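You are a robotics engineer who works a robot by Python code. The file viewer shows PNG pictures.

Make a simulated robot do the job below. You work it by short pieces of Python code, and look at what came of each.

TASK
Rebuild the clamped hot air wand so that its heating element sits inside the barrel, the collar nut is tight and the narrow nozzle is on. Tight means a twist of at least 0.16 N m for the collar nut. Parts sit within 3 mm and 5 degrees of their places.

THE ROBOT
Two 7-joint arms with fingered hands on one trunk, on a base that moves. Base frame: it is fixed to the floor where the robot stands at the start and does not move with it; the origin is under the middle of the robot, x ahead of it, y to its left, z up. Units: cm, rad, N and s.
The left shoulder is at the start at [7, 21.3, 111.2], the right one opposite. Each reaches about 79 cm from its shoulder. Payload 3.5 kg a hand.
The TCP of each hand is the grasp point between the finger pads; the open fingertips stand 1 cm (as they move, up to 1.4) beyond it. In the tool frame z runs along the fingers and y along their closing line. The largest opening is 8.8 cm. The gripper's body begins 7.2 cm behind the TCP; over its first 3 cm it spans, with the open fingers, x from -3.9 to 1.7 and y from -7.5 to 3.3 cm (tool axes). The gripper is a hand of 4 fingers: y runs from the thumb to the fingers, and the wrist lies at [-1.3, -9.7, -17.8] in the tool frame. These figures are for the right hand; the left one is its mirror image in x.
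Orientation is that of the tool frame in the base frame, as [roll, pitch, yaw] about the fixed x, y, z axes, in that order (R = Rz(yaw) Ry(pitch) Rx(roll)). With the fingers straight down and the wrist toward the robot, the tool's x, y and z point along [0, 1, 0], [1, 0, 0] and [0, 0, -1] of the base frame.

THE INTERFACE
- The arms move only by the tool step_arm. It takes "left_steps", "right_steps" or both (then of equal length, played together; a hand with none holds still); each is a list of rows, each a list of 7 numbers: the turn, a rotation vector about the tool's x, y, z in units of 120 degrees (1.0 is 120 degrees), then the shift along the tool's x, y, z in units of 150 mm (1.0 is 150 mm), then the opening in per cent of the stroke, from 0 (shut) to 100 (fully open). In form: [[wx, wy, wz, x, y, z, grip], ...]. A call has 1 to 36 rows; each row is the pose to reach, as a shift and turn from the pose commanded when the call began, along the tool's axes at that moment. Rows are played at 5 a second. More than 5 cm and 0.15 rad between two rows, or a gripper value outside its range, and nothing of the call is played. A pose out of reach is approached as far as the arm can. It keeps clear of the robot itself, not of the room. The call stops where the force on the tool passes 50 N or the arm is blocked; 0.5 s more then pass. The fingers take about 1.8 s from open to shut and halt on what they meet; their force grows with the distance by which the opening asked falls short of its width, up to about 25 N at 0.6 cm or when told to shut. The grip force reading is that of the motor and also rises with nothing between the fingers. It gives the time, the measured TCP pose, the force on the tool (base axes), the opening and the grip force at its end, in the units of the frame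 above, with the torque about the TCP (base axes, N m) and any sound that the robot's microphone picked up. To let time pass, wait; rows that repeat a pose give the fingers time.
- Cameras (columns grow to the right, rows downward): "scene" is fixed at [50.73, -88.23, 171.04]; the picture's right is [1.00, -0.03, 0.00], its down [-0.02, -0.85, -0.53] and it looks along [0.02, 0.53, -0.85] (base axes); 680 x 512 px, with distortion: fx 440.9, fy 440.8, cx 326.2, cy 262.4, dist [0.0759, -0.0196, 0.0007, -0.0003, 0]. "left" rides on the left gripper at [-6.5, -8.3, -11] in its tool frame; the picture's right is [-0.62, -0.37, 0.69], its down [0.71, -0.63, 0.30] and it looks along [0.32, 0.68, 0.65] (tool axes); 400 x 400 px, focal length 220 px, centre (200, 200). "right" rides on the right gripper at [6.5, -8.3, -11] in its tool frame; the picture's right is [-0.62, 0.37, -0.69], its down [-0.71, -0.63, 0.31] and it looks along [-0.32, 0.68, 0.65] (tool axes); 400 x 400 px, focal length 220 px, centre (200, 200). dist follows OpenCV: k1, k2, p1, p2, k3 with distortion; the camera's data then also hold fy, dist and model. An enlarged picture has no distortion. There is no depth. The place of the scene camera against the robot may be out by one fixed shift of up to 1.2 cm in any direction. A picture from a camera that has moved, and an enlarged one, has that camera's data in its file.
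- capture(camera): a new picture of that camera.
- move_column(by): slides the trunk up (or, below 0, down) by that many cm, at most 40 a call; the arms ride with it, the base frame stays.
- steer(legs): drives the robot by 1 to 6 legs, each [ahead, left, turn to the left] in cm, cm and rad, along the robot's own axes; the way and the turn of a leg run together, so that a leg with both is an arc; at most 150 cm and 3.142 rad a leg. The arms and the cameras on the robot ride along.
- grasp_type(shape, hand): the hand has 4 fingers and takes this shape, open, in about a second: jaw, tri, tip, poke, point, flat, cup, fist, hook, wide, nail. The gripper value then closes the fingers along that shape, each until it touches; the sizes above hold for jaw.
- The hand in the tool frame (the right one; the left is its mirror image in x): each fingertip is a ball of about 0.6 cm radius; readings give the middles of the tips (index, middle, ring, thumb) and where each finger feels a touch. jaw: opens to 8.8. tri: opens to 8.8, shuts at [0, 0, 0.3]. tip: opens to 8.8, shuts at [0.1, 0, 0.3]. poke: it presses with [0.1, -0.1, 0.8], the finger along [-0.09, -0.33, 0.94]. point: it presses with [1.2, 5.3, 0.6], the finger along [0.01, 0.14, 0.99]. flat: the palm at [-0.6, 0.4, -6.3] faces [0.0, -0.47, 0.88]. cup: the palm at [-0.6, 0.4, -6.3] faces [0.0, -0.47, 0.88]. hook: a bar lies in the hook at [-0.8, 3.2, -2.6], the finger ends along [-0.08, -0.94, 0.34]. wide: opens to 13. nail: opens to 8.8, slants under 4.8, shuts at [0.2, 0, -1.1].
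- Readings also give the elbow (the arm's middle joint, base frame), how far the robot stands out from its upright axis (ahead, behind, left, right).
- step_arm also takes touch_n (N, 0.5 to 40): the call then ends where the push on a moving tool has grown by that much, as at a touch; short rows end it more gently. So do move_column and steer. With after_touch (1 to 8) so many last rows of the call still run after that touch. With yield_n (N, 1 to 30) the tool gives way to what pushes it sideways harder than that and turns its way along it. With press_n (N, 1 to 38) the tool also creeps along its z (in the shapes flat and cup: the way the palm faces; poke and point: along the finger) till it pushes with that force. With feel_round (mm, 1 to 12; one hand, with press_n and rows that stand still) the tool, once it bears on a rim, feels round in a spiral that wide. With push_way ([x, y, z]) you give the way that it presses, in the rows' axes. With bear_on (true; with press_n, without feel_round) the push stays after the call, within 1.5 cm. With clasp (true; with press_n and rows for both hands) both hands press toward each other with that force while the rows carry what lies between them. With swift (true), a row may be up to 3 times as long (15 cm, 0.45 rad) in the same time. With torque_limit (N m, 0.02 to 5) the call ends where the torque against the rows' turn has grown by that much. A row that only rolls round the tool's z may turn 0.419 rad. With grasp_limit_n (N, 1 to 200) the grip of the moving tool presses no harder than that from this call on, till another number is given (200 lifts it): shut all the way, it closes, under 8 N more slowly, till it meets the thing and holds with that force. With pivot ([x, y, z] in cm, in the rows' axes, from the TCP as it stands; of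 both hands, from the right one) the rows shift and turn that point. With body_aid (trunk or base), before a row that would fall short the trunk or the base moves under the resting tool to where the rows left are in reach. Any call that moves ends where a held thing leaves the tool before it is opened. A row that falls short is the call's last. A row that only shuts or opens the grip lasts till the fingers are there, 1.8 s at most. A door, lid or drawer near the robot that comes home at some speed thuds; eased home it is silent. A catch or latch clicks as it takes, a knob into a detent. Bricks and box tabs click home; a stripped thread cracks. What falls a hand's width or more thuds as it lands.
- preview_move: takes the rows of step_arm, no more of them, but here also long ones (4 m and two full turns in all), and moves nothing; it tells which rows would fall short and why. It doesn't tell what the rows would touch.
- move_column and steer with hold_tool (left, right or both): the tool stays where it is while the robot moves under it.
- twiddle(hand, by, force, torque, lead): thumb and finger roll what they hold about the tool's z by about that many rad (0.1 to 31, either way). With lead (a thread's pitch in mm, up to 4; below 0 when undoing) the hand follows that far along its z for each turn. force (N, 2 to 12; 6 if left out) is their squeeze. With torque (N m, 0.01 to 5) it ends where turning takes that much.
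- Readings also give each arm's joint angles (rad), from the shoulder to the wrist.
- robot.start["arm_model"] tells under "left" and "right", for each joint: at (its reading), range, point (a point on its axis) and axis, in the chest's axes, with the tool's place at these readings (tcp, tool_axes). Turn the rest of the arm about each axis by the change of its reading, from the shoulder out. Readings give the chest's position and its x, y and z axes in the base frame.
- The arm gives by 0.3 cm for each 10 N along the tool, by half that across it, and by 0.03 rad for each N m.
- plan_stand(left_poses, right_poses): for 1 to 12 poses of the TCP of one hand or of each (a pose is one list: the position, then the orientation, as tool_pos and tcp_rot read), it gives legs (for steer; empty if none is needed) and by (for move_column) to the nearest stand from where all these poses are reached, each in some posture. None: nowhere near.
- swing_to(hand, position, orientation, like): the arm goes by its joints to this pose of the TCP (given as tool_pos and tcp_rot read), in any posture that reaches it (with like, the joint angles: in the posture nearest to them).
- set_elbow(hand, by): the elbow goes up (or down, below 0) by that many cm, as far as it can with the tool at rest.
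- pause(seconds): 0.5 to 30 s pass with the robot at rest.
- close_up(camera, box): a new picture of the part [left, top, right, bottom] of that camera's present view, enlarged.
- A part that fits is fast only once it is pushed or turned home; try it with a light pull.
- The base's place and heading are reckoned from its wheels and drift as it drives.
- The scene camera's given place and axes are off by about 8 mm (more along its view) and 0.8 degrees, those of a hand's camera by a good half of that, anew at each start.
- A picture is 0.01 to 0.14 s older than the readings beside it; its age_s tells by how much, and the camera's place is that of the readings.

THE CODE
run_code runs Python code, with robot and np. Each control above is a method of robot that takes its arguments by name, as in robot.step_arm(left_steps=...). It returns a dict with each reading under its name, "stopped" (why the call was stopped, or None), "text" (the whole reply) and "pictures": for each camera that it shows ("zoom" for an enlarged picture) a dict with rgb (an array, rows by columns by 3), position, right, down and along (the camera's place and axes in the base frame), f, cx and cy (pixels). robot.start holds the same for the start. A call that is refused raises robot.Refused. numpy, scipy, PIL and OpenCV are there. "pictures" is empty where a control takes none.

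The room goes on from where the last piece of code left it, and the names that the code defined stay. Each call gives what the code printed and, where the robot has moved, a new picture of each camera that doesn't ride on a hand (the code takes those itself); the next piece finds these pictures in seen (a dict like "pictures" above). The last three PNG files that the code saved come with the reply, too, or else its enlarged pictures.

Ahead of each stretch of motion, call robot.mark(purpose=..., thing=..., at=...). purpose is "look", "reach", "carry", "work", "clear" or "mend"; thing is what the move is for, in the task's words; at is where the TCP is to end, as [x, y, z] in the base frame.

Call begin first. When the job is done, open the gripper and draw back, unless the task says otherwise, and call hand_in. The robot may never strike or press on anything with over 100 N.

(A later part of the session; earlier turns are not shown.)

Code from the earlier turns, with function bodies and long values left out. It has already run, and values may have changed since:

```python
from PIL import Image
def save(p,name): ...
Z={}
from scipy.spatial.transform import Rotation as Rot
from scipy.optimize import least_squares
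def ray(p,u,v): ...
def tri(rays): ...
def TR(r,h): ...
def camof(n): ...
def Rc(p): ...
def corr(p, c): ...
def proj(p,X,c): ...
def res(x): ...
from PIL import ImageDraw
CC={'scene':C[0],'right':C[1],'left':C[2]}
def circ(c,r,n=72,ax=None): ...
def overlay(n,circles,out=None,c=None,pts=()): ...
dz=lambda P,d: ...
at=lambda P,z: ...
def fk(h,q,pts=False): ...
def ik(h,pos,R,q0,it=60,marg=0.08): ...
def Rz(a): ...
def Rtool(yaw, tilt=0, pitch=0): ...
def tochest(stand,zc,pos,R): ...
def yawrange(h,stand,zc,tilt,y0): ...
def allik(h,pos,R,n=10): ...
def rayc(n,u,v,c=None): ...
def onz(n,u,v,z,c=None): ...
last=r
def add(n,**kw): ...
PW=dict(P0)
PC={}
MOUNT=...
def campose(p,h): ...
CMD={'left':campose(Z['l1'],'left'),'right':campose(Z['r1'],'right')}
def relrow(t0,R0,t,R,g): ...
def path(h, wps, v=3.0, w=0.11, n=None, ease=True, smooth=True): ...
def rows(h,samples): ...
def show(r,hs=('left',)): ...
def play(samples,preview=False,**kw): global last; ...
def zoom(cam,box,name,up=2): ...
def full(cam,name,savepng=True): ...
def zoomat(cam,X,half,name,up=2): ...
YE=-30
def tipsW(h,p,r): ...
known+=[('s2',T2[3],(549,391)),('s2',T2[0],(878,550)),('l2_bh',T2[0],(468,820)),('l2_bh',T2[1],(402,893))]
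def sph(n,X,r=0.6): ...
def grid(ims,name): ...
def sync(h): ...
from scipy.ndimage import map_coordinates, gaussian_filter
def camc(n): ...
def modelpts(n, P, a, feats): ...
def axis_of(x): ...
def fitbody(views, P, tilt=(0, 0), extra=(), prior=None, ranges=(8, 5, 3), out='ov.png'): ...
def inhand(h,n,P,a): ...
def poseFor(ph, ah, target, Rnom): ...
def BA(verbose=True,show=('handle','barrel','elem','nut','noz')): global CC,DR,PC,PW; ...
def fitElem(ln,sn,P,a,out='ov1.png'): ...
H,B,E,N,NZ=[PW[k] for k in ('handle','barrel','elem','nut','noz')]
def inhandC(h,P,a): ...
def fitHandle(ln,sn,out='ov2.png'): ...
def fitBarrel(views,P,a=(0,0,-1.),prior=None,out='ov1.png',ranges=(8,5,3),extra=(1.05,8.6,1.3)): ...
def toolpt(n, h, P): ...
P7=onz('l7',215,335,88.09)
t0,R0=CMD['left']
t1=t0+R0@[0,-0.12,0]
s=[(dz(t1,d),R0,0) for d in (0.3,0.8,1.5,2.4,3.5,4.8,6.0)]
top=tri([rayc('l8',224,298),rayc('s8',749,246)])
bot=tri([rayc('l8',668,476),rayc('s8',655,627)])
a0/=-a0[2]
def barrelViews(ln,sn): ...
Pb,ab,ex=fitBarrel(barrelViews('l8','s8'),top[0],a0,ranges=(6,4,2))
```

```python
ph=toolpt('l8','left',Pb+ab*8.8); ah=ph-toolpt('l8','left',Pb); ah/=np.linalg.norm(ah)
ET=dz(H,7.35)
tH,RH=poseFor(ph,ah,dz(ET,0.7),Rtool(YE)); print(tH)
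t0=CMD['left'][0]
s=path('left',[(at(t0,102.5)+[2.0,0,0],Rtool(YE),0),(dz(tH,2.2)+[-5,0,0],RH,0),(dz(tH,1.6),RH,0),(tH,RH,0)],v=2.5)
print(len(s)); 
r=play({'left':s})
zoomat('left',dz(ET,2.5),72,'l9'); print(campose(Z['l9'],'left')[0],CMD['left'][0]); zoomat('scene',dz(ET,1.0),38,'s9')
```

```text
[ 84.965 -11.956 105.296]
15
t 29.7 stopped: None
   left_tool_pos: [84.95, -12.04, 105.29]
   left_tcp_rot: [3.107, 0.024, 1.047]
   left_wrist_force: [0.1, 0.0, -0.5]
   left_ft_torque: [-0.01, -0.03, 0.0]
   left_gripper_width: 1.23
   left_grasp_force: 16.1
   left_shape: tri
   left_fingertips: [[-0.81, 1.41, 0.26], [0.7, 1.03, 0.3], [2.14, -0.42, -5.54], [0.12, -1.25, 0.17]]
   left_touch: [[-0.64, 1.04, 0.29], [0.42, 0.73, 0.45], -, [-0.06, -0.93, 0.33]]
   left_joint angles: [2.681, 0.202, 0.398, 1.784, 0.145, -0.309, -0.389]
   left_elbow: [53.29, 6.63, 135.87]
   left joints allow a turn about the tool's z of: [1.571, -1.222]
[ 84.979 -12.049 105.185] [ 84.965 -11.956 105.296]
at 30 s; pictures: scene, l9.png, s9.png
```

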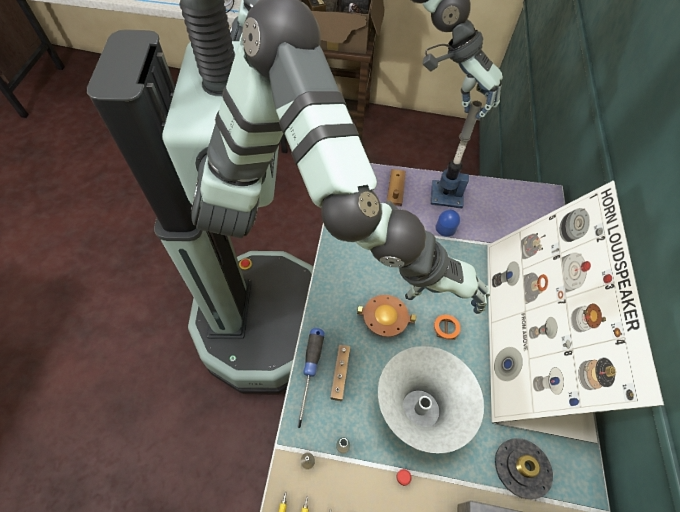

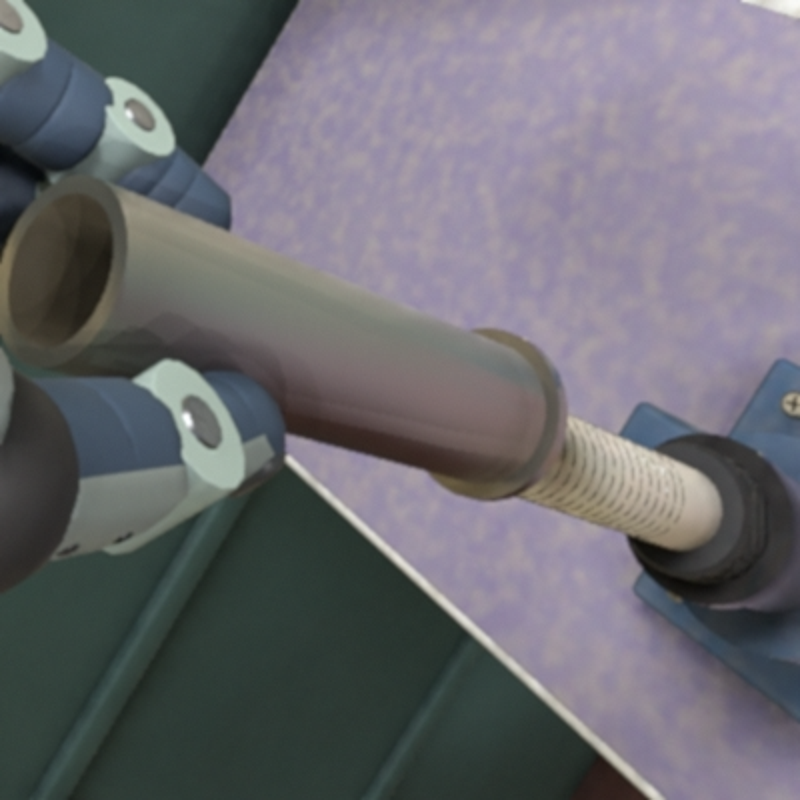

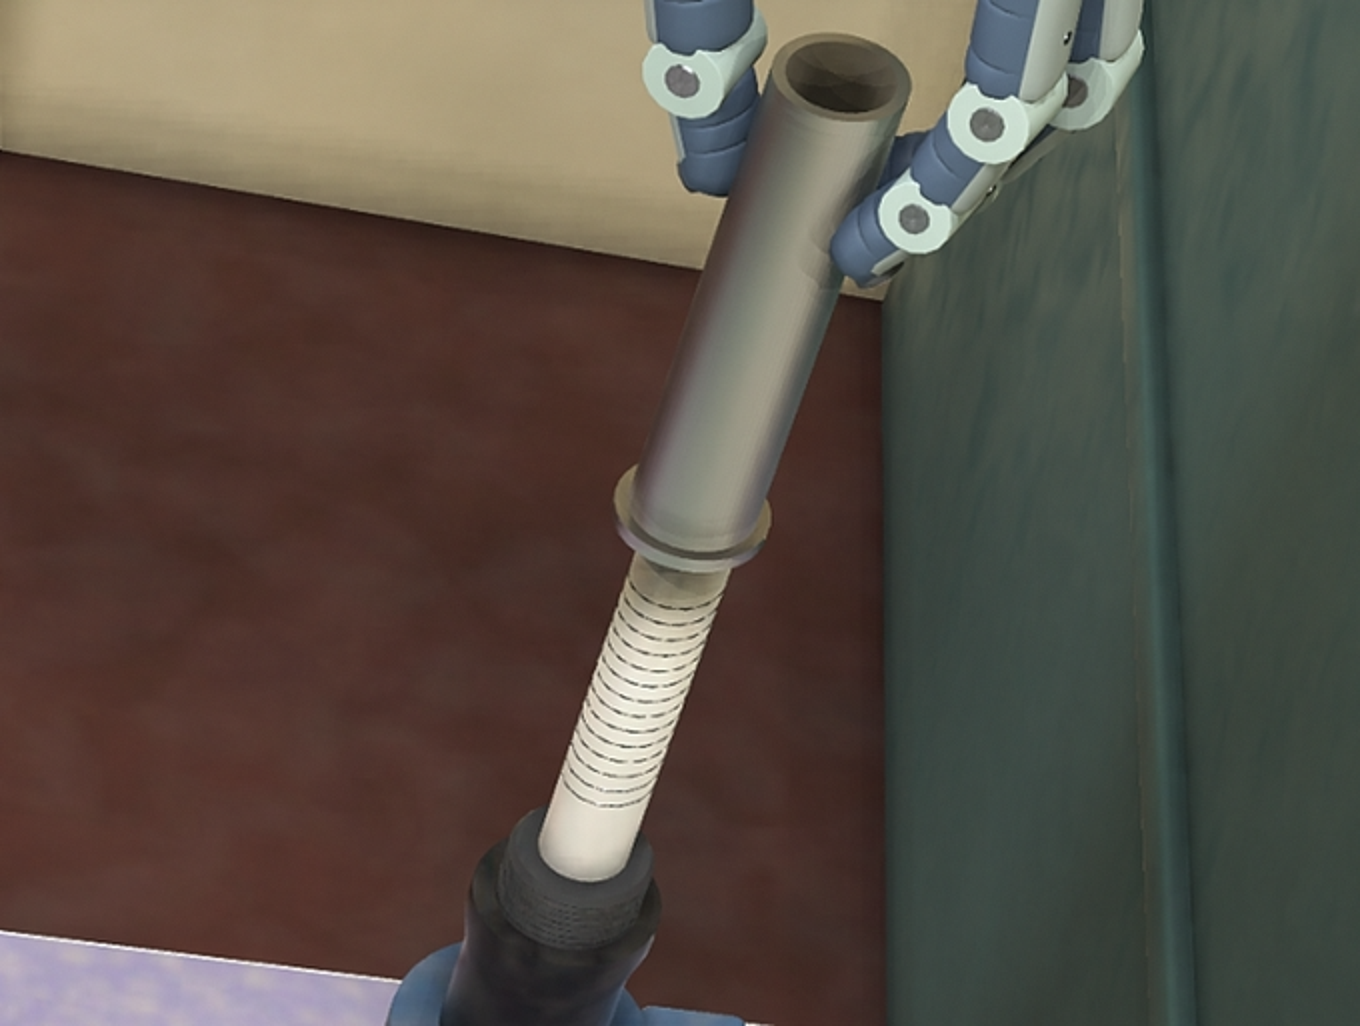

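```python
DOWN=np.array([0,0,-1.])
def fitjoint(views,fixed,P,tilt=(0,0),extra=(),prior=None,ranges=(8,5,3,2),out='ov1.png',crop=True):
    # hand-camera pictures of one pose get a common small pose correction
    keys=sorted({(camof(n),Z[n]['pose']) for n in views if n[0]!='s'}); ne=len(extra)
    x=np.r_[P,tilt,extra,np.zeros(6*len(keys))].astype(float); x00=x.copy()
    pr=np.r_[prior if prior is not None else [1,1,1,.2,.2]+[0.1]*ne,([0.002]*3+[0.1]*3)*len(keys)]
    IM={n:gaussian_filter(np.asarray(Z[n]['rgb'],float),(0.7,0.7,0)) for n in views}
    def setc(y):
        for i,k in enumerate(keys): PC[k]=y[5+ne+6*i:11+ne+6*i].copy()
    def pts(n,y):
        L=[modelpts(n,y[:3],axis_of(y[3:5]),views[n](y[5:5+ne]))] if views[n] else []
        L+=[modelpts(n,*f) for f in fixed.get(n,[])]
        return np.vstack([l[0] for l in L]),np.vstack([l[1] for l in L])
    def pj(n,X):
        up=Z[n].get('up',1); return (proj(Z[n],X,camc(n))+0.5)/up-0.5
    for rg in ranges:
        T={}; setc(x)
        for n in views:
            X,tn=pts(n,x); uv=pj(n,X); t2=pj(n,X+0.01*tn)-uv; t2/=np.linalg.norm(t2,axis=1)[:,None]; nr=np.c_[-t2[:,1],t2[:,0]]
            ss=np.arange(-rg,rg+0.01,0.25); Q=uv[:,None]+ss[None,:,None]*nr[:,None]
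            def smp(Q): return np.stack([map_coordinates(IM[n][...,c],[Q[...,1],Q[...,0]],order=1,mode='nearest') for c in range(3)],-1)
            g=np.linalg.norm(sum(smp(Q+0.7*nr[:,None]+k*t2[:,None])-smp(Q-0.7*nr[:,None]+k*t2[:,None]) for k in(-1.5,0,1.5))/3,axis=-1)
            j=(g*np.exp(-0.5*(ss/(rg*0.9))**2)).argmax(1); gm=g[np.arange(len(j)),j]
            T[n]=(Q[np.arange(len(j)),j],nr,(gm>3)&(j>0)&(j<len(ss)-1))
        def res(y):
            setc(y); r=[]
            for n in views:
                uv=pj(n,pts(n,y)[0]); q,nr,ok=T[n]; e=(((uv-q)*nr).sum(1))[ok]/max(0.7,rg/4)
                r+=list(np.sign(e)*np.sqrt(np.log1p(e*e))*0.7)
            return np.r_[r,(y-x00)/pr]
        s=least_squares(res,x,x_scale=pr,max_nfev=30); x=s.x
    setc(x); ims=[]
    for n in views:
        p=Z[n]; up=p['up']; im=Image.fromarray(np.asarray(p['rgb']).astype(np.uint8)); im=im.resize((im.width*up,im.height*up),Image.BICUBIC); d=ImageDraw.Draw(im)
        uv=proj(p,pts(n,x)[0],camc(n))
        for q in uv: d.ellipse([q[0]-1.5,q[1]-1.5,q[0]+1.5,q[1]+1.5],fill=(0,255,0))
        c=uv.mean(0); S=im.height; l=int(np.clip(c[0]-S/2,0,im.width-S)); ims.append(im.crop((l,0,l+S,S)).resize((800,800)))
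    if out: grid(ims,out)
    print('P',x[:3],'tilt deg',np.degrees(x[3:5]),'extra',x[5:5+ne],'cam',x[5+ne:],'cost',round(s.cost,1))
    return x[:3],axis_of(x[3:5]),x[5:5+ne]
print(proj(Z['s7'],ET,CC['scene']), onz('s7',783,277,ET[2]))
top=tri([rayc('l9',63,271),rayc('s9',841,77)]); bot=tri([rayc('l9',488,411),rayc('s9',692,513)]); print(top,bot)
a0=bot[0]-top[0]; a0/=-a0[2]
V={'l9':lambda e:[('c',0,e[0],(-140,140)),('c',0,e[0]-0.2,'full'),('s',4.5,7.5,e[0]),('s',0.5,4.2,e[0],(1,)),('c',e[1]+0.22,e[2],(-100,100))],
   's9':lambda e:[('c',0,e[0],'full'),('c',0,e[0]-0.2,'full'),('s',4.0,7.5,e[0]),('c',e[1]+0.22,e[2],(-80,80)),('c',e[1],e[2],(-120,-80)),('c',e[1],e[2],(80,120))]}
F={'l9':[(ET,DOWN,[('s',2.5,7,0.8),('c',7.35,0.8,'near'),('c',7.35+1.21,1.69,(-110,-70)),('c',7.35+1.21,1.69,(70,110))])],
   's9':[(ET,DOWN,[('s',1.5,7,0.8),('c',7.35,0.8,'near')])]}
Pb,ab,ex=fitjoint(V,F,top[0],a0[:2],[1.06,8.55,1.3])
print('bottom - element top',Pb+ab*(ex[1]+0.22)-ET)
```

```text
[781.952 273.941] [ 85.109 -12.305  97.676]
(array([ 84.948, -12.22 , 107.101]), [0.04, 0.04]) (array([ 84.789, -12.576,  98.526]), [0.06, 0.06])
P [ 84.946 -12.257 107.186] tilt deg [-0.773 -1.832] extra [1.065 8.564 1.299] cam [-0.001 -0.001  0.002 -0.018 -0.045 -0.039] cost 16.6
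bottom - element top [-0.28  -0.294  0.731]
at 30 s; pictures: ov1.png
```

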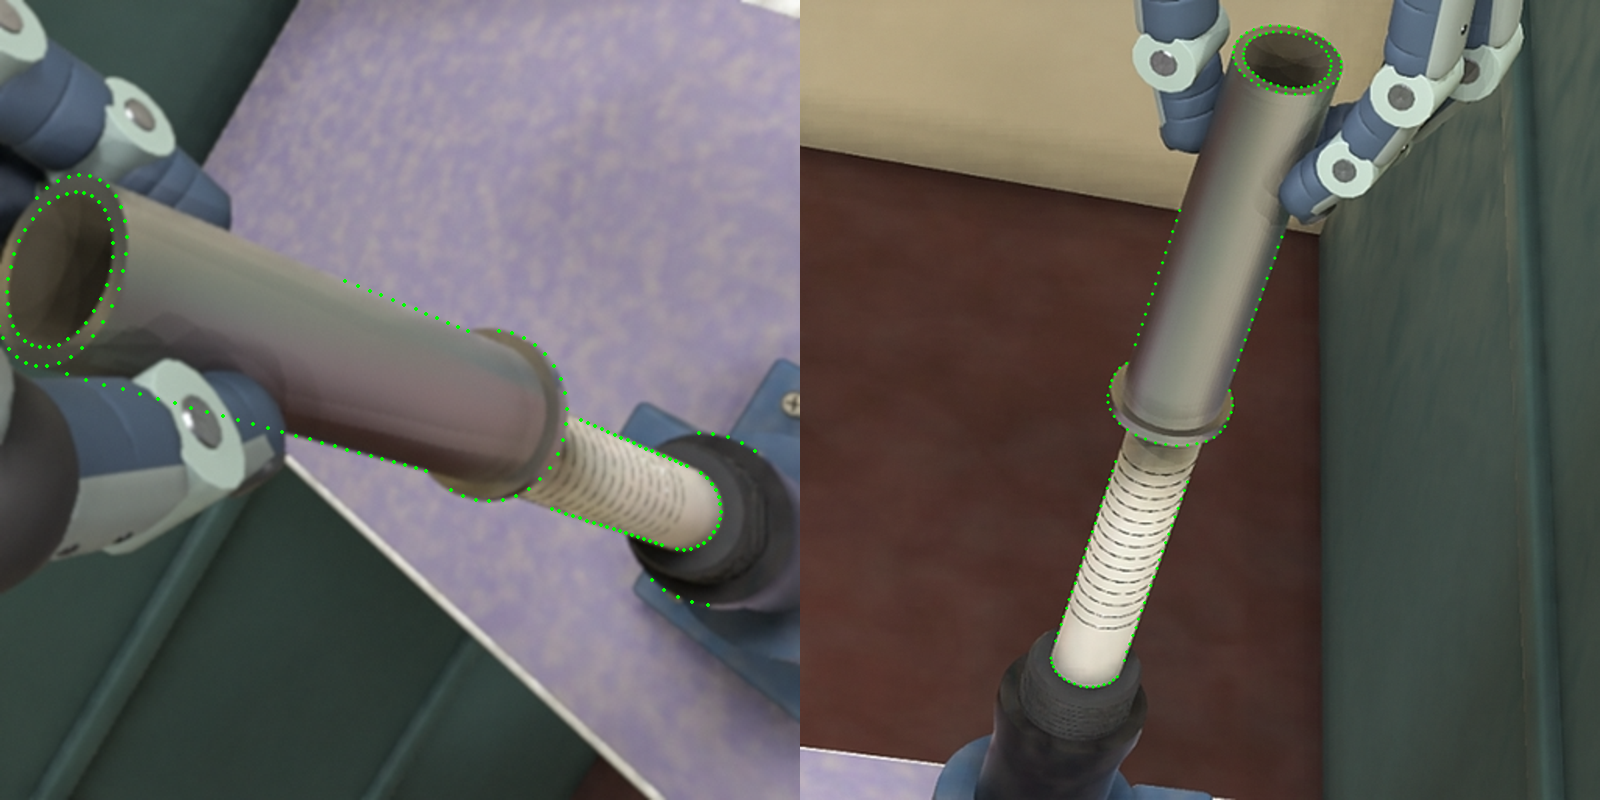

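```python
LB=ex[1]+0.22
ph,ah=inhandC('left',Pb+ab*LB,ab)
tH,RH=poseFor(ph,ah,ET+[0,-0.02,0],CMD['left'][1]); print(tH,CMD['left'][0])
s=[(dz(tH,d),RH,0) for d in (0.55,0.4,0.2,0.0,-0.25,-0.55,-0.9,-1.3,-1.8,-2.3)]
r=play({'left':s},touch_n=3)
zoomat('left',dz(CMD['left'][0],-4),80,'l10'); print(campose(Z['l10'],'left')[0],CMD['left'][0]); zoomat('scene',dz(ET,0),36,'s10')
```

```text
[ 85.152 -11.902 104.581] [ 84.965 -11.956 105.296]
t 32.3 stopped: None
   left_tool_pos: [84.96, -12.01, 102.45]
   left_tcp_rot: [3.11, -0.002, 1.047]
   left_wrist_force: [-0.5, 1.6, -0.2]
   left_ft_torque: [-0.03, 0.02, 0.0]
   left_gripper_width: 1.26
   left_grasp_force: 16.0
   left_shape: tri
   left_fingertips: [[-0.7, 1.37, 0.23], [0.7, 1.03, 0.3], [2.14, -0.42, -5.54], [-0.17, -1.3, 0.25]]
   left_touch: [[-0.68, 1.07, 0.29], [0.42, 0.83, 0.47], -, [-0.23, -0.86, 0.31]]
   left_joint angles: [2.632, 0.18, 0.384, 1.813, 0.141, -0.223, -0.401]
   left_elbow: [54.44, 6.06, 135.07]
   left joints allow a turn about the tool's z of: [1.745, -1.222]
[ 85.072 -12.019 102.368] [ 85.152 -11.902 102.281]
at 32 s; pictures: scene, l10.png, s10.png
```

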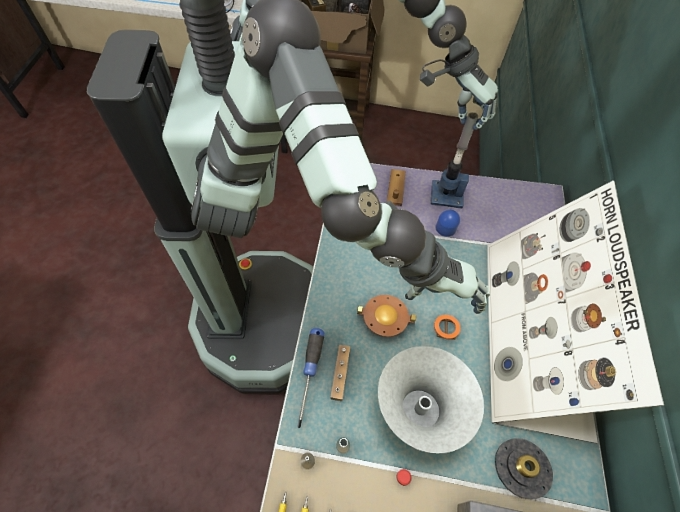

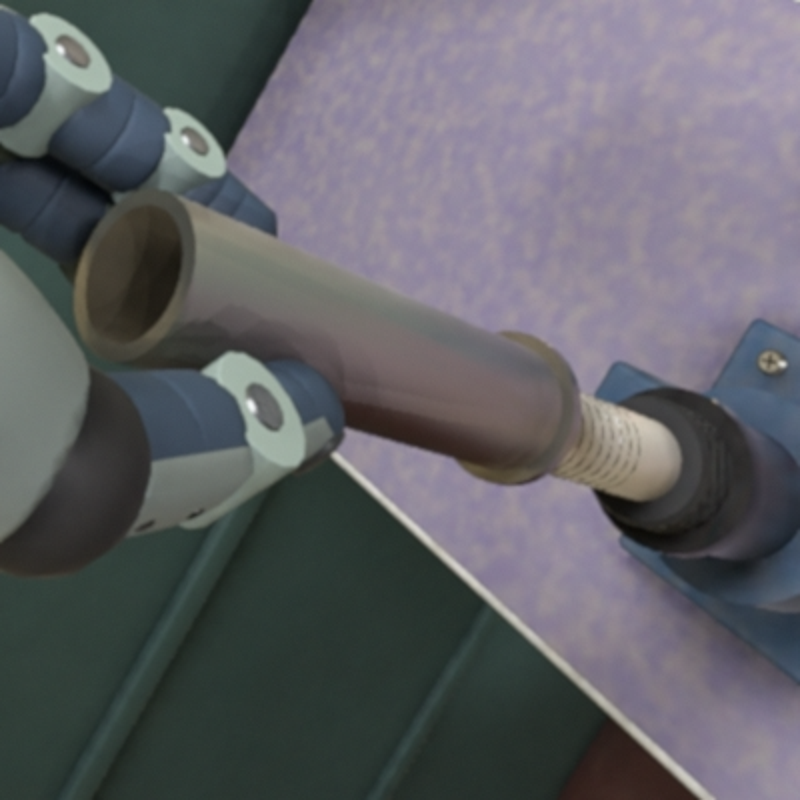

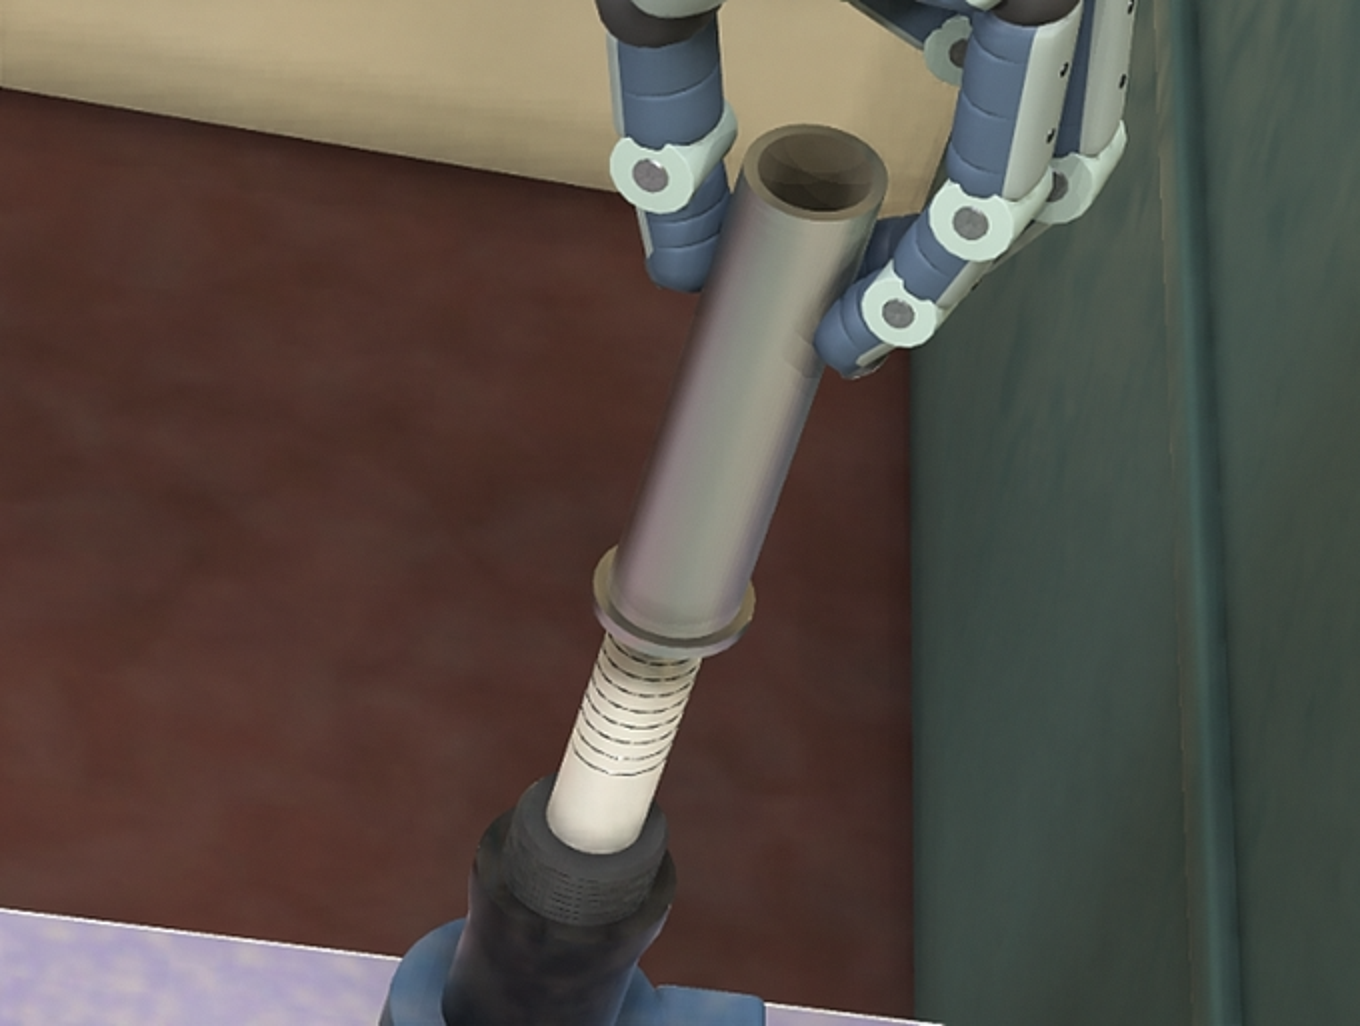

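```python
top=tri([rayc('l10',134,274),rayc('s10',815,173)]); print(top)
V={'l10':V['l9'],'s10':V['s9']}
F={'l10':[(ET,DOWN,[('s',4.5,7,0.8),('c',7.35,0.8,'near'),('c',7.35+1.21,1.69,(-110,-70)),('c',7.35+1.21,1.69,(70,110))])],
   's10':[(ET,DOWN,[('s',4.0,7,0.8),('c',7.35,0.8,'near')])]}
Pb,ab,ex=fitjoint(V,F,top[0],(0,0),[1.06,8.55,1.3])
print('top',Pb-H,'bottom',Pb+ab*LB-H)
g=(Pb+ab*2.1-H); cor=-np.clip(np.r_[g[:2],0],-0.15,0.15); print(cor)
s=[(dz(tH,-d)+cor*min(1,(i+1)/2),RH,0) for i,d in enumerate([2.7,3.2,3.7,4.2,4.7,5.2,5.7,6.2,6.6,6.95,7.2,7.4,7.55,7.7,7.85])]
r=play({'left':s},touch_n=5)
zoomat('left',dz(CMD['left'][0],-3),76,'l11'); print(campose(Z['l11'],'left')[0],CMD['left'][0]); zoomat('scene',dz(H,3.5),32,'s11')
```

```text
(array([ 85.018, -12.37 , 104.21 ]), [0.01, 0.01])
P [ 85.023 -12.35  104.204] tilt deg [0.541 0.172] extra [1.066 8.568 1.3  ] cam [-0.001 -0.001  0.001  0.038  0.033  0.072] cost 15.5
top [-0.084 -0.107 13.879] bottom [-0.001 -0.08   5.095]
[ 0.064  0.101 -0.   ]
t 35.9 stopped: stopped in row 15 (left hand): the force on the tool changed by as much as was asked; the commanded pose now lies on the row's line, as far along as the tool got
   left_tool_pos: [85.3, -11.87, 97.26]
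   left_tcp_rot: [3.11, -0.002, 1.047]
   left_wrist_force: [0.2, -0.8, 0.5]
   left_ft_torque: [0.02, 0.01, -0.02]
   left_gripper_width: 1.33
   left_grasp_force: 15.6
   left_shape: tri
   left_fingertips: [[-0.7, 1.37, 0.23], [0.8, 1.09, 0.17], [2.14, -0.42, -5.54], [0.06, -1.21, 0.15]]
   left_touch: [[-0.69, 1.08, 0.3], [0.48, 0.84, 0.24], -, [-0.09, -0.87, 0.22]]
   left_joint angles: [2.524, 0.169, 0.363, 1.843, 0.113, -0.089, -0.422]
   left_elbow: [56.49, 5.54, 133.43]
   left joints allow a turn about the tool's z of: [2.443, -1.222]
   heard: pop
   stopped in row 15 (left hand): the force on the tool changed by as much as was asked; the commanded pose now lies on the row's line, as far along as the tool got
[ 85.235 -11.872  97.081] [ 85.3  -11.87  97.26]
at 36 s; pictures: scene, ov1.png, l11.png, s11.png
```

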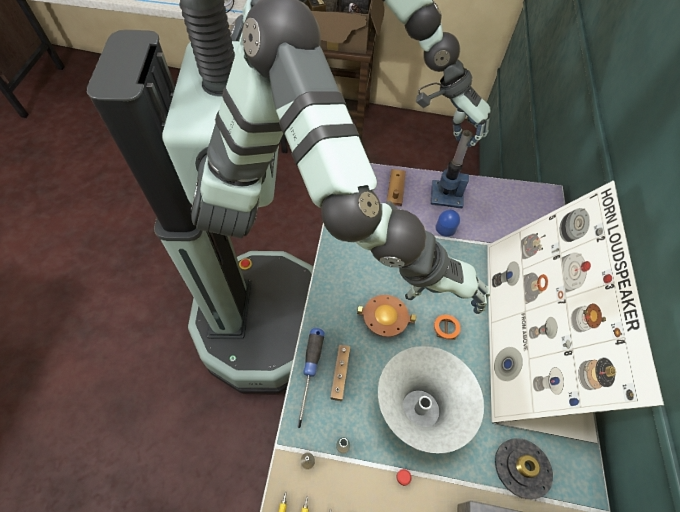

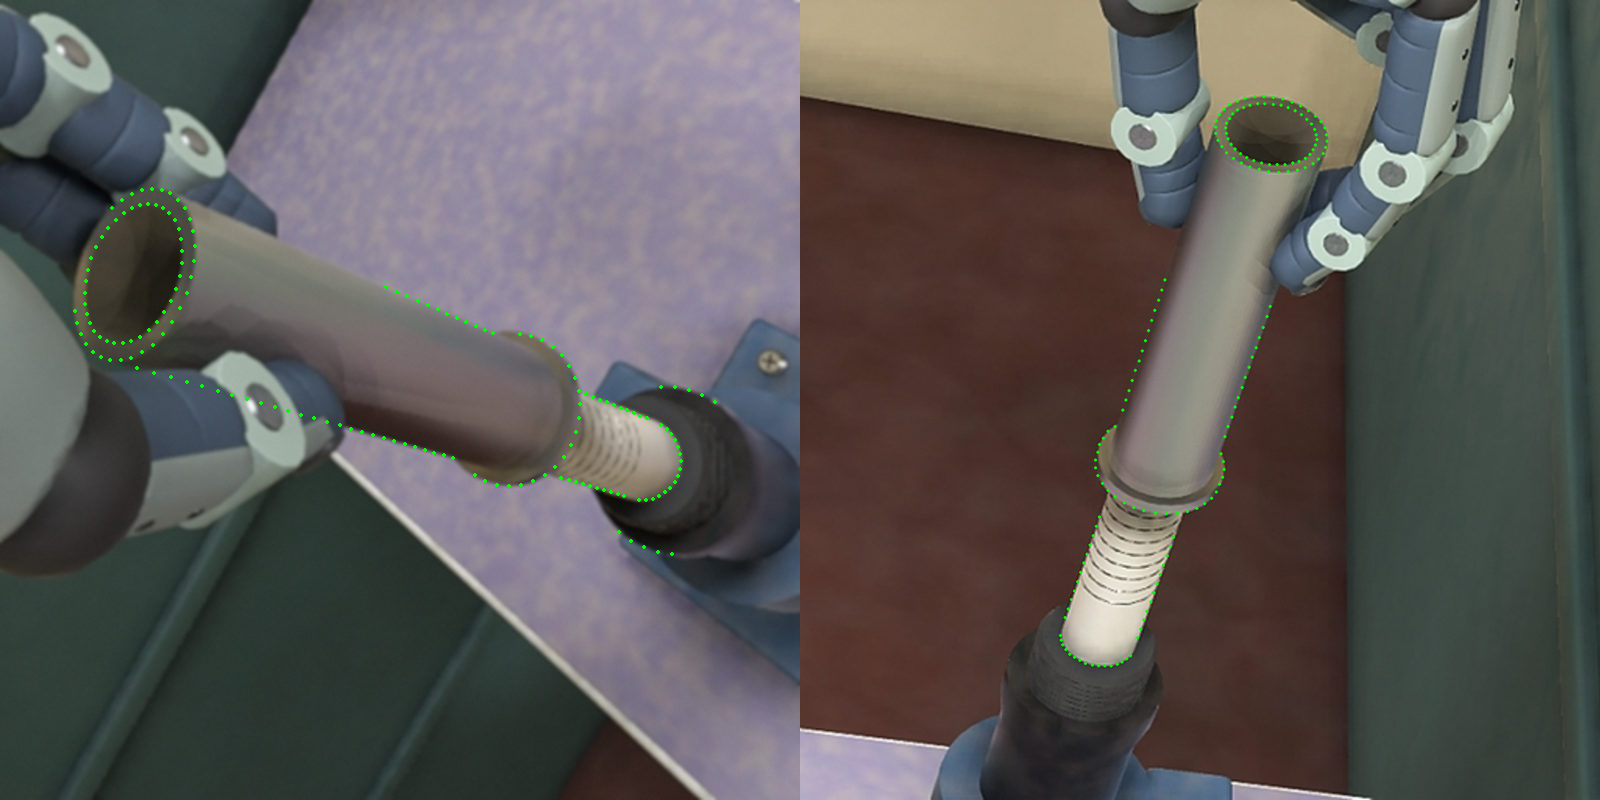

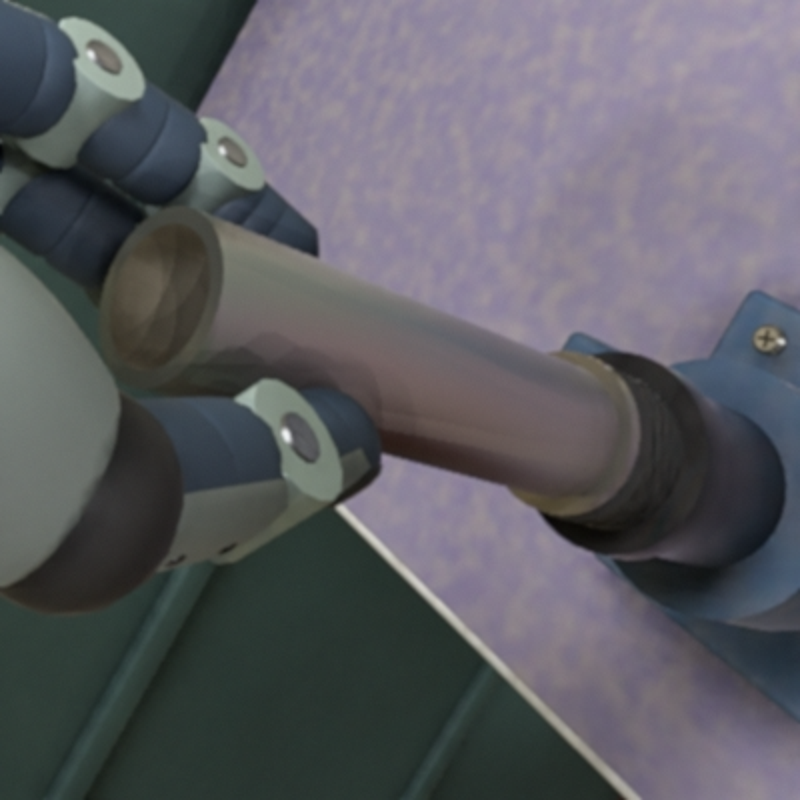

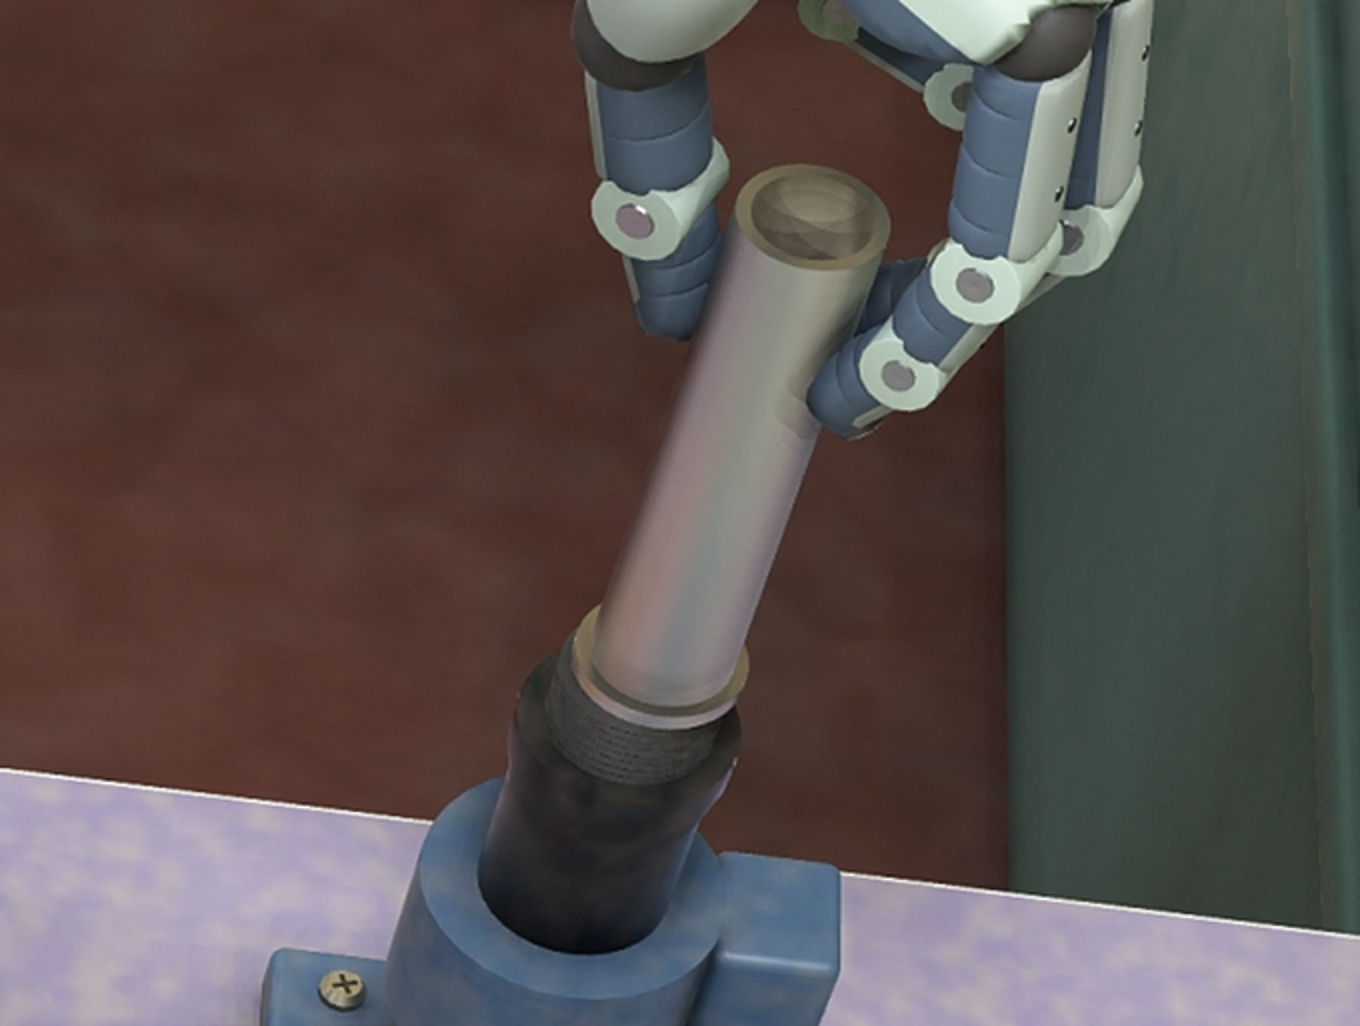

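```python
CMD['left']=(np.array([85.22,-11.88,97.17]),RH)
TILT=-31; PIN=np.array([0,0.03,0.3])
def nutpose(c,yaw,tilt=TILT,pin=None):
    R=Rtool(yaw,tilt); return np.array(c)-R@(PIN if pin is None else pin),R
YN=0
t0,R0=CMD['left']
seq=[(dz(t0,4.5),R0,50),(np.array([76,-17,101.]),Rtool(-20,-10),55),(*nutpose(at(N,84),YN),59),(*nutpose(at(N,79.28),YN),59),(*nutpose(at(N,90),YN),59),(*nutpose(at(H,102),YN),59),(*nutpose(at(H,96),YN),59)]
ys=list(range(15,106,15))+list(range(75,-121,-15))
seq+=[(*nutpose(at(H,91),y),59) for y in ys]
print([(i+8,y) for i,y in enumerate(ys)])
print(robot.preview_move(left_steps=rows('left',seq))['text'])
```

```text
[(8, 15), (9, 30), (10, 45), (11, 60), (12, 75), (13, 90), (14, 105), (15, 75), (16, 60), (17, 45), (18, 30), (19, 15), (20, 0), (21, -15), (22, -30), (23, -45), (24, -60), (25, -75), (26, -90), (27, -105), (28, -120)]
left hand would fall short: row 14, 15, 26, 27, 28 (row 14: the arm would meet the robot's body; short by 0.1 cm and 0.262 rad; no clear posture reaches the last pose from here; it does with the base 10.0 cm ahead and 0.0 to the left; it does with the tool turned by [-0.262, -0.454, 0.0] rad about the base axes; with body_aid the robot looks for a place from which the rows are in reach)
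left fingertips at the last pose, as now bent (base frame): [[83.9, -13.1, 91.4], [85.2, -13.4, 90.7], [89.4, -14.2, 95.0], [85.7, -11.2, 91.2]]
at 36 s; pictures: scene
```

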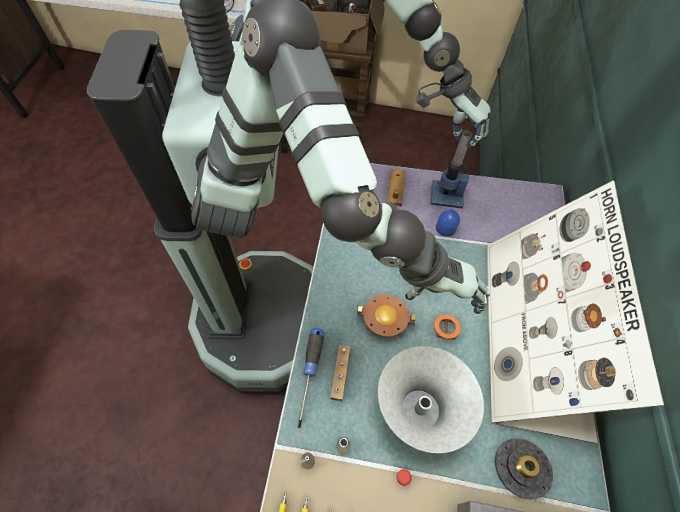

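```python
robot.mark(purpose='clear',thing='barrel',at=list(dz(t0,4.5)))
r=play({'left':[(t0,R0,42)]})
robot.mark(purpose='reach',thing='collar nut',at=list(nutpose(at(N,79.28),YN)[0]))
s=path('left',[(dz(t0,4.3),R0,50),(np.array([80,-14.5,102.]),Rtool(-25,-4),54),(np.array([73,-20,96.]),Rtool(-12,-18),57),(*nutpose(at(N,86),YN),59),(*nutpose(at(N,82.2),YN),59)],v=3.0)
print(len(s))
r=play({'left':s})
zoomat('left',at(N,80),66,'l12'); print(campose(Z['l12'],'left')[0],CMD['left'][0]); full('left','l12f'); zoomat('scene',dz(H,4),32,'s12')
```

```text
t 37.4 stopped: None
   left_tool_pos: [85.13, -11.83, 97.19]
   left_tcp_rot: [3.11, -0.002, 1.047]
   left_wrist_force: [-1.0, -0.1, -0.4]
   left_mean force: [0.2, -0.22, 0.86]
   left_ft_torque: [-0.02, -0.01, 0.02]
   left_gripper_width: 3.55
   left_grasp_force: 0.2
   left_shape: tri
   left_fingertips: [[-0.78, 2.51, 0.27], [0.71, 2.42, 0.28], [2.05, -0.61, -4.69], [0.07, -2.42, 0.29]]
   left_joint angles: [2.525, 0.171, 0.361, 1.848, 0.113, -0.084, -0.424]
   left_elbow: [56.48, 5.89, 133.81]
   left joints allow a turn about the tool's z of: [2.443, -1.222]
17
t 41.2 stopped: None
   left_tool_pos: [69.92, -22.42, 82.59]
   left_tcp_rot: [-3.137, 0.544, 1.569]
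   left_wrist_force: [0.2, 0.3, 0.1]
   left_ft_torque: [0.01, -0.01, 0.01]
   left_gripper_width: 5.22
   left_grasp_force: 0.0
   left_shape: tri
   left_fingertips: [[-0.79, 3.21, 0.27], [0.65, 3.08, 0.26], [2.05, -0.61, -4.69], [0.0, -3.19, 0.34]]
   left_joint angles: [2.152, -0.105, 0.525, 2.265, 0.225, 0.871, 0.574]
   left_elbow: [62.65, -3.22, 125.23]
   left joints allow a turn about the tool's z of: [0.0, -3.665]
[ 69.692 -22.466  82.559] [ 69.714 -22.227  82.457]
at 41 s; pictures: scene, l12.png, l12f.png, s12.png
```

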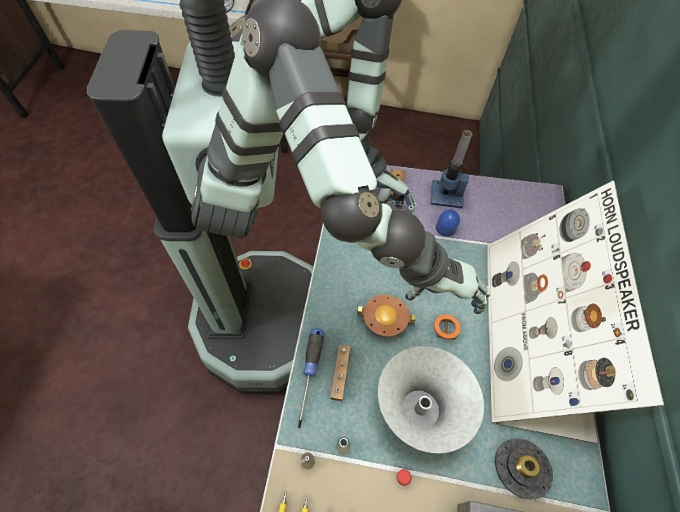

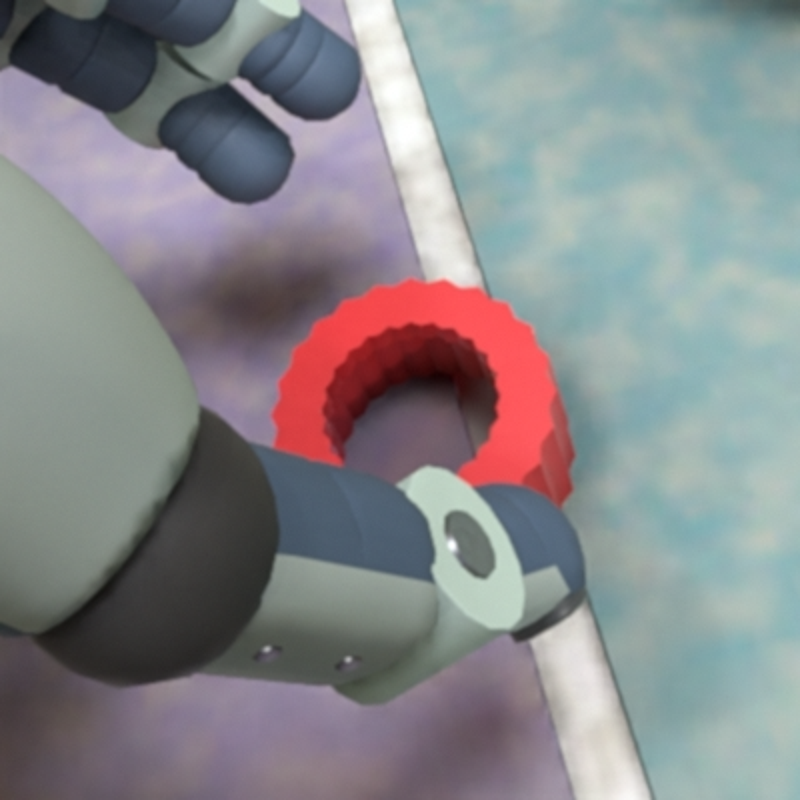

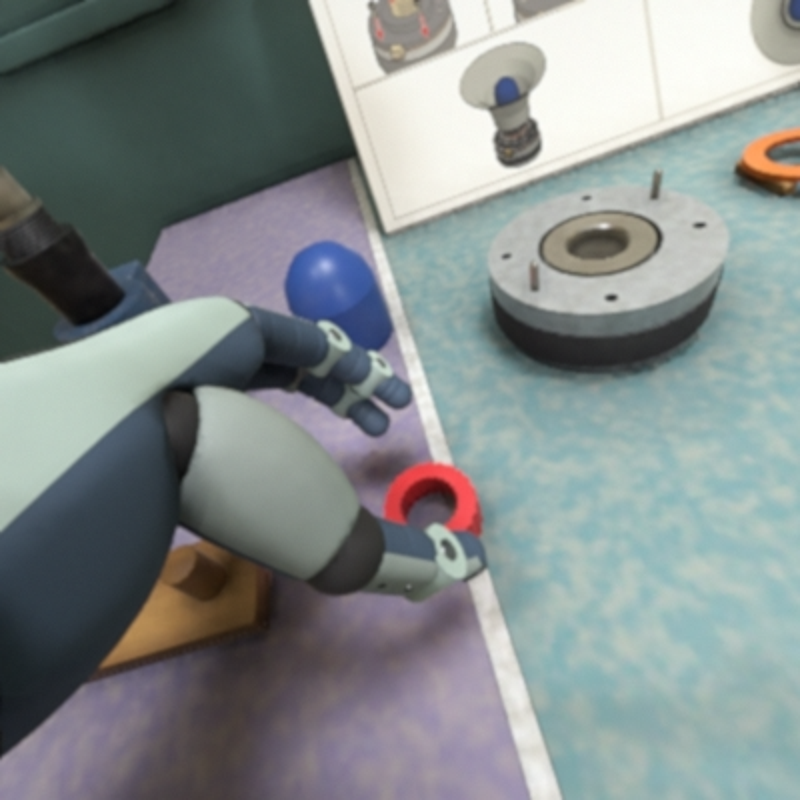

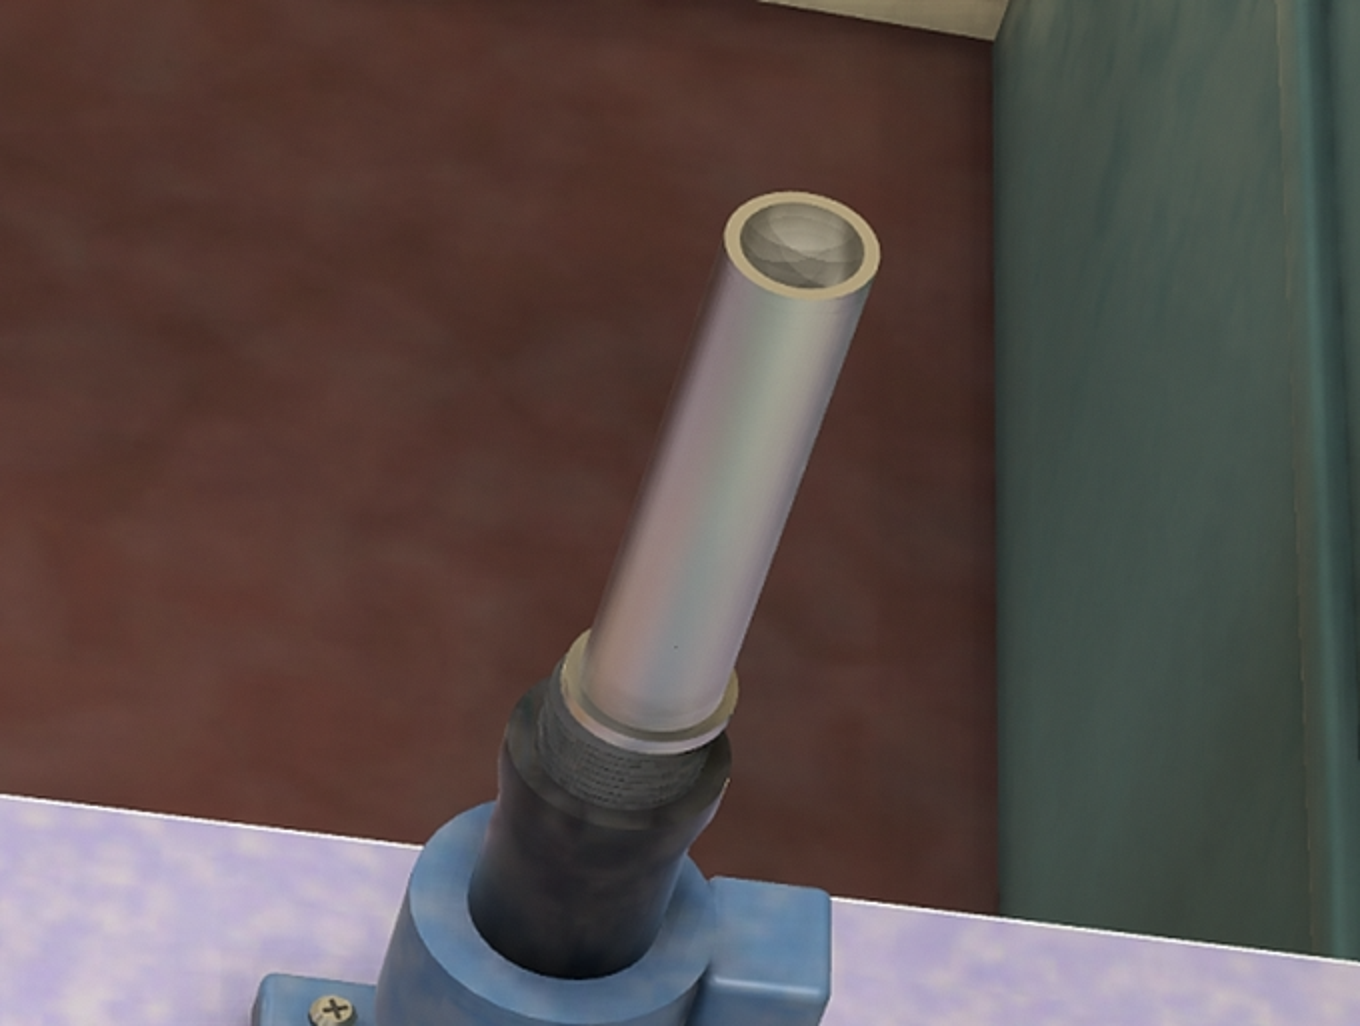

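```python
add('l12f',m1=(611,297),m2=(506,256),m3=(586,198),m4=(699,225),cardBL=(385,234))
add('l12',nut=(412,408))
T12=tipsW('left',Z['l12'],last)
known+=[('l12',T12[0],(312,70)),('l12',T12[1],(243,152))]
BA(); print(PC[('left',Z['l12']['pose'])])
H,B,E,N,NZ=[PW[k] for k in ('handle','barrel','elem','nut','noz')]
print('nut top in tool',toolpt('l12','left',N), 'expected',CMD['left'][1].T@(N-CMD['left'][0]))
def truepose(n,h):
    o,Rw=corr(Z[n],camc(n)); c=CC[h]; Rm=MOUNT[h][1]@Rot.from_rotvec(c[:3]).as_matrix(); pm=MOUNT[h][0]+MOUNT[h][1]@c[3:]
    R=Rw@Rm.T; return o-R@pm,R
print(truepose('l12','left')[0],CMD['left'][0])
overlay('l12',[(N,1.78),(N,1.1),(dz(N,-1.8),1.78)]+[sph('l12',T12[i]) for i in (0,1,3)],out='ov.png',c=camc('l12'))
BT=dz(H,8.78); print(proj(Z['s12'],BT,CC['scene']))
```

```text
cost 58.81071274656507 drift [-0.372  0.067 -0.003]
[[-0.011  0.003  0.011  0.045  0.1    1.226]
 [ 0.004  0.    -0.005 -0.04  -0.346 -0.359]
 [ 0.003  0.005 -0.     0.108  0.607  0.476]]
handle [ 85.1   -12.254  90.324] [0.061 0.052 0.07 ]
barrel [ 71.602 -13.239  88.092] [0.053 0.052 0.069]
elem [73.18  -5.833 86.807] [0.059 0.058 0.075]
nut [ 69.667 -22.417  80.011] [0.083 0.056 0.113]
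noz [ 47.497 -75.838  82.193] [0.151 0.14  0.138]
big: [('elem', 'l_rack', [-4.3, -0.1]), ('tip', 's_rhand', [-6.0, -6.4]), ('tip', 's_lhand', [4.2, -11.0]), ('tip', 's1_lhand', [9.4, -0.2]), ('tip', 's2', [5.9, 1.2]), ('tip', 'l2_bh', [5.1, 6.9]), ('tip', 'l2_bh', [5.3, 4.0])]
[-0.    -0.     0.001 -0.054 -0.02   0.061]
nut top in tool [ 1.312 -0.094  2.165] expected [ 1.096 -0.047  2.195]
[ 69.768 -22.425  82.543] [ 69.714 -22.227  82.457]
[791.655 245.675]
at 41 s; pictures: ov.png
```

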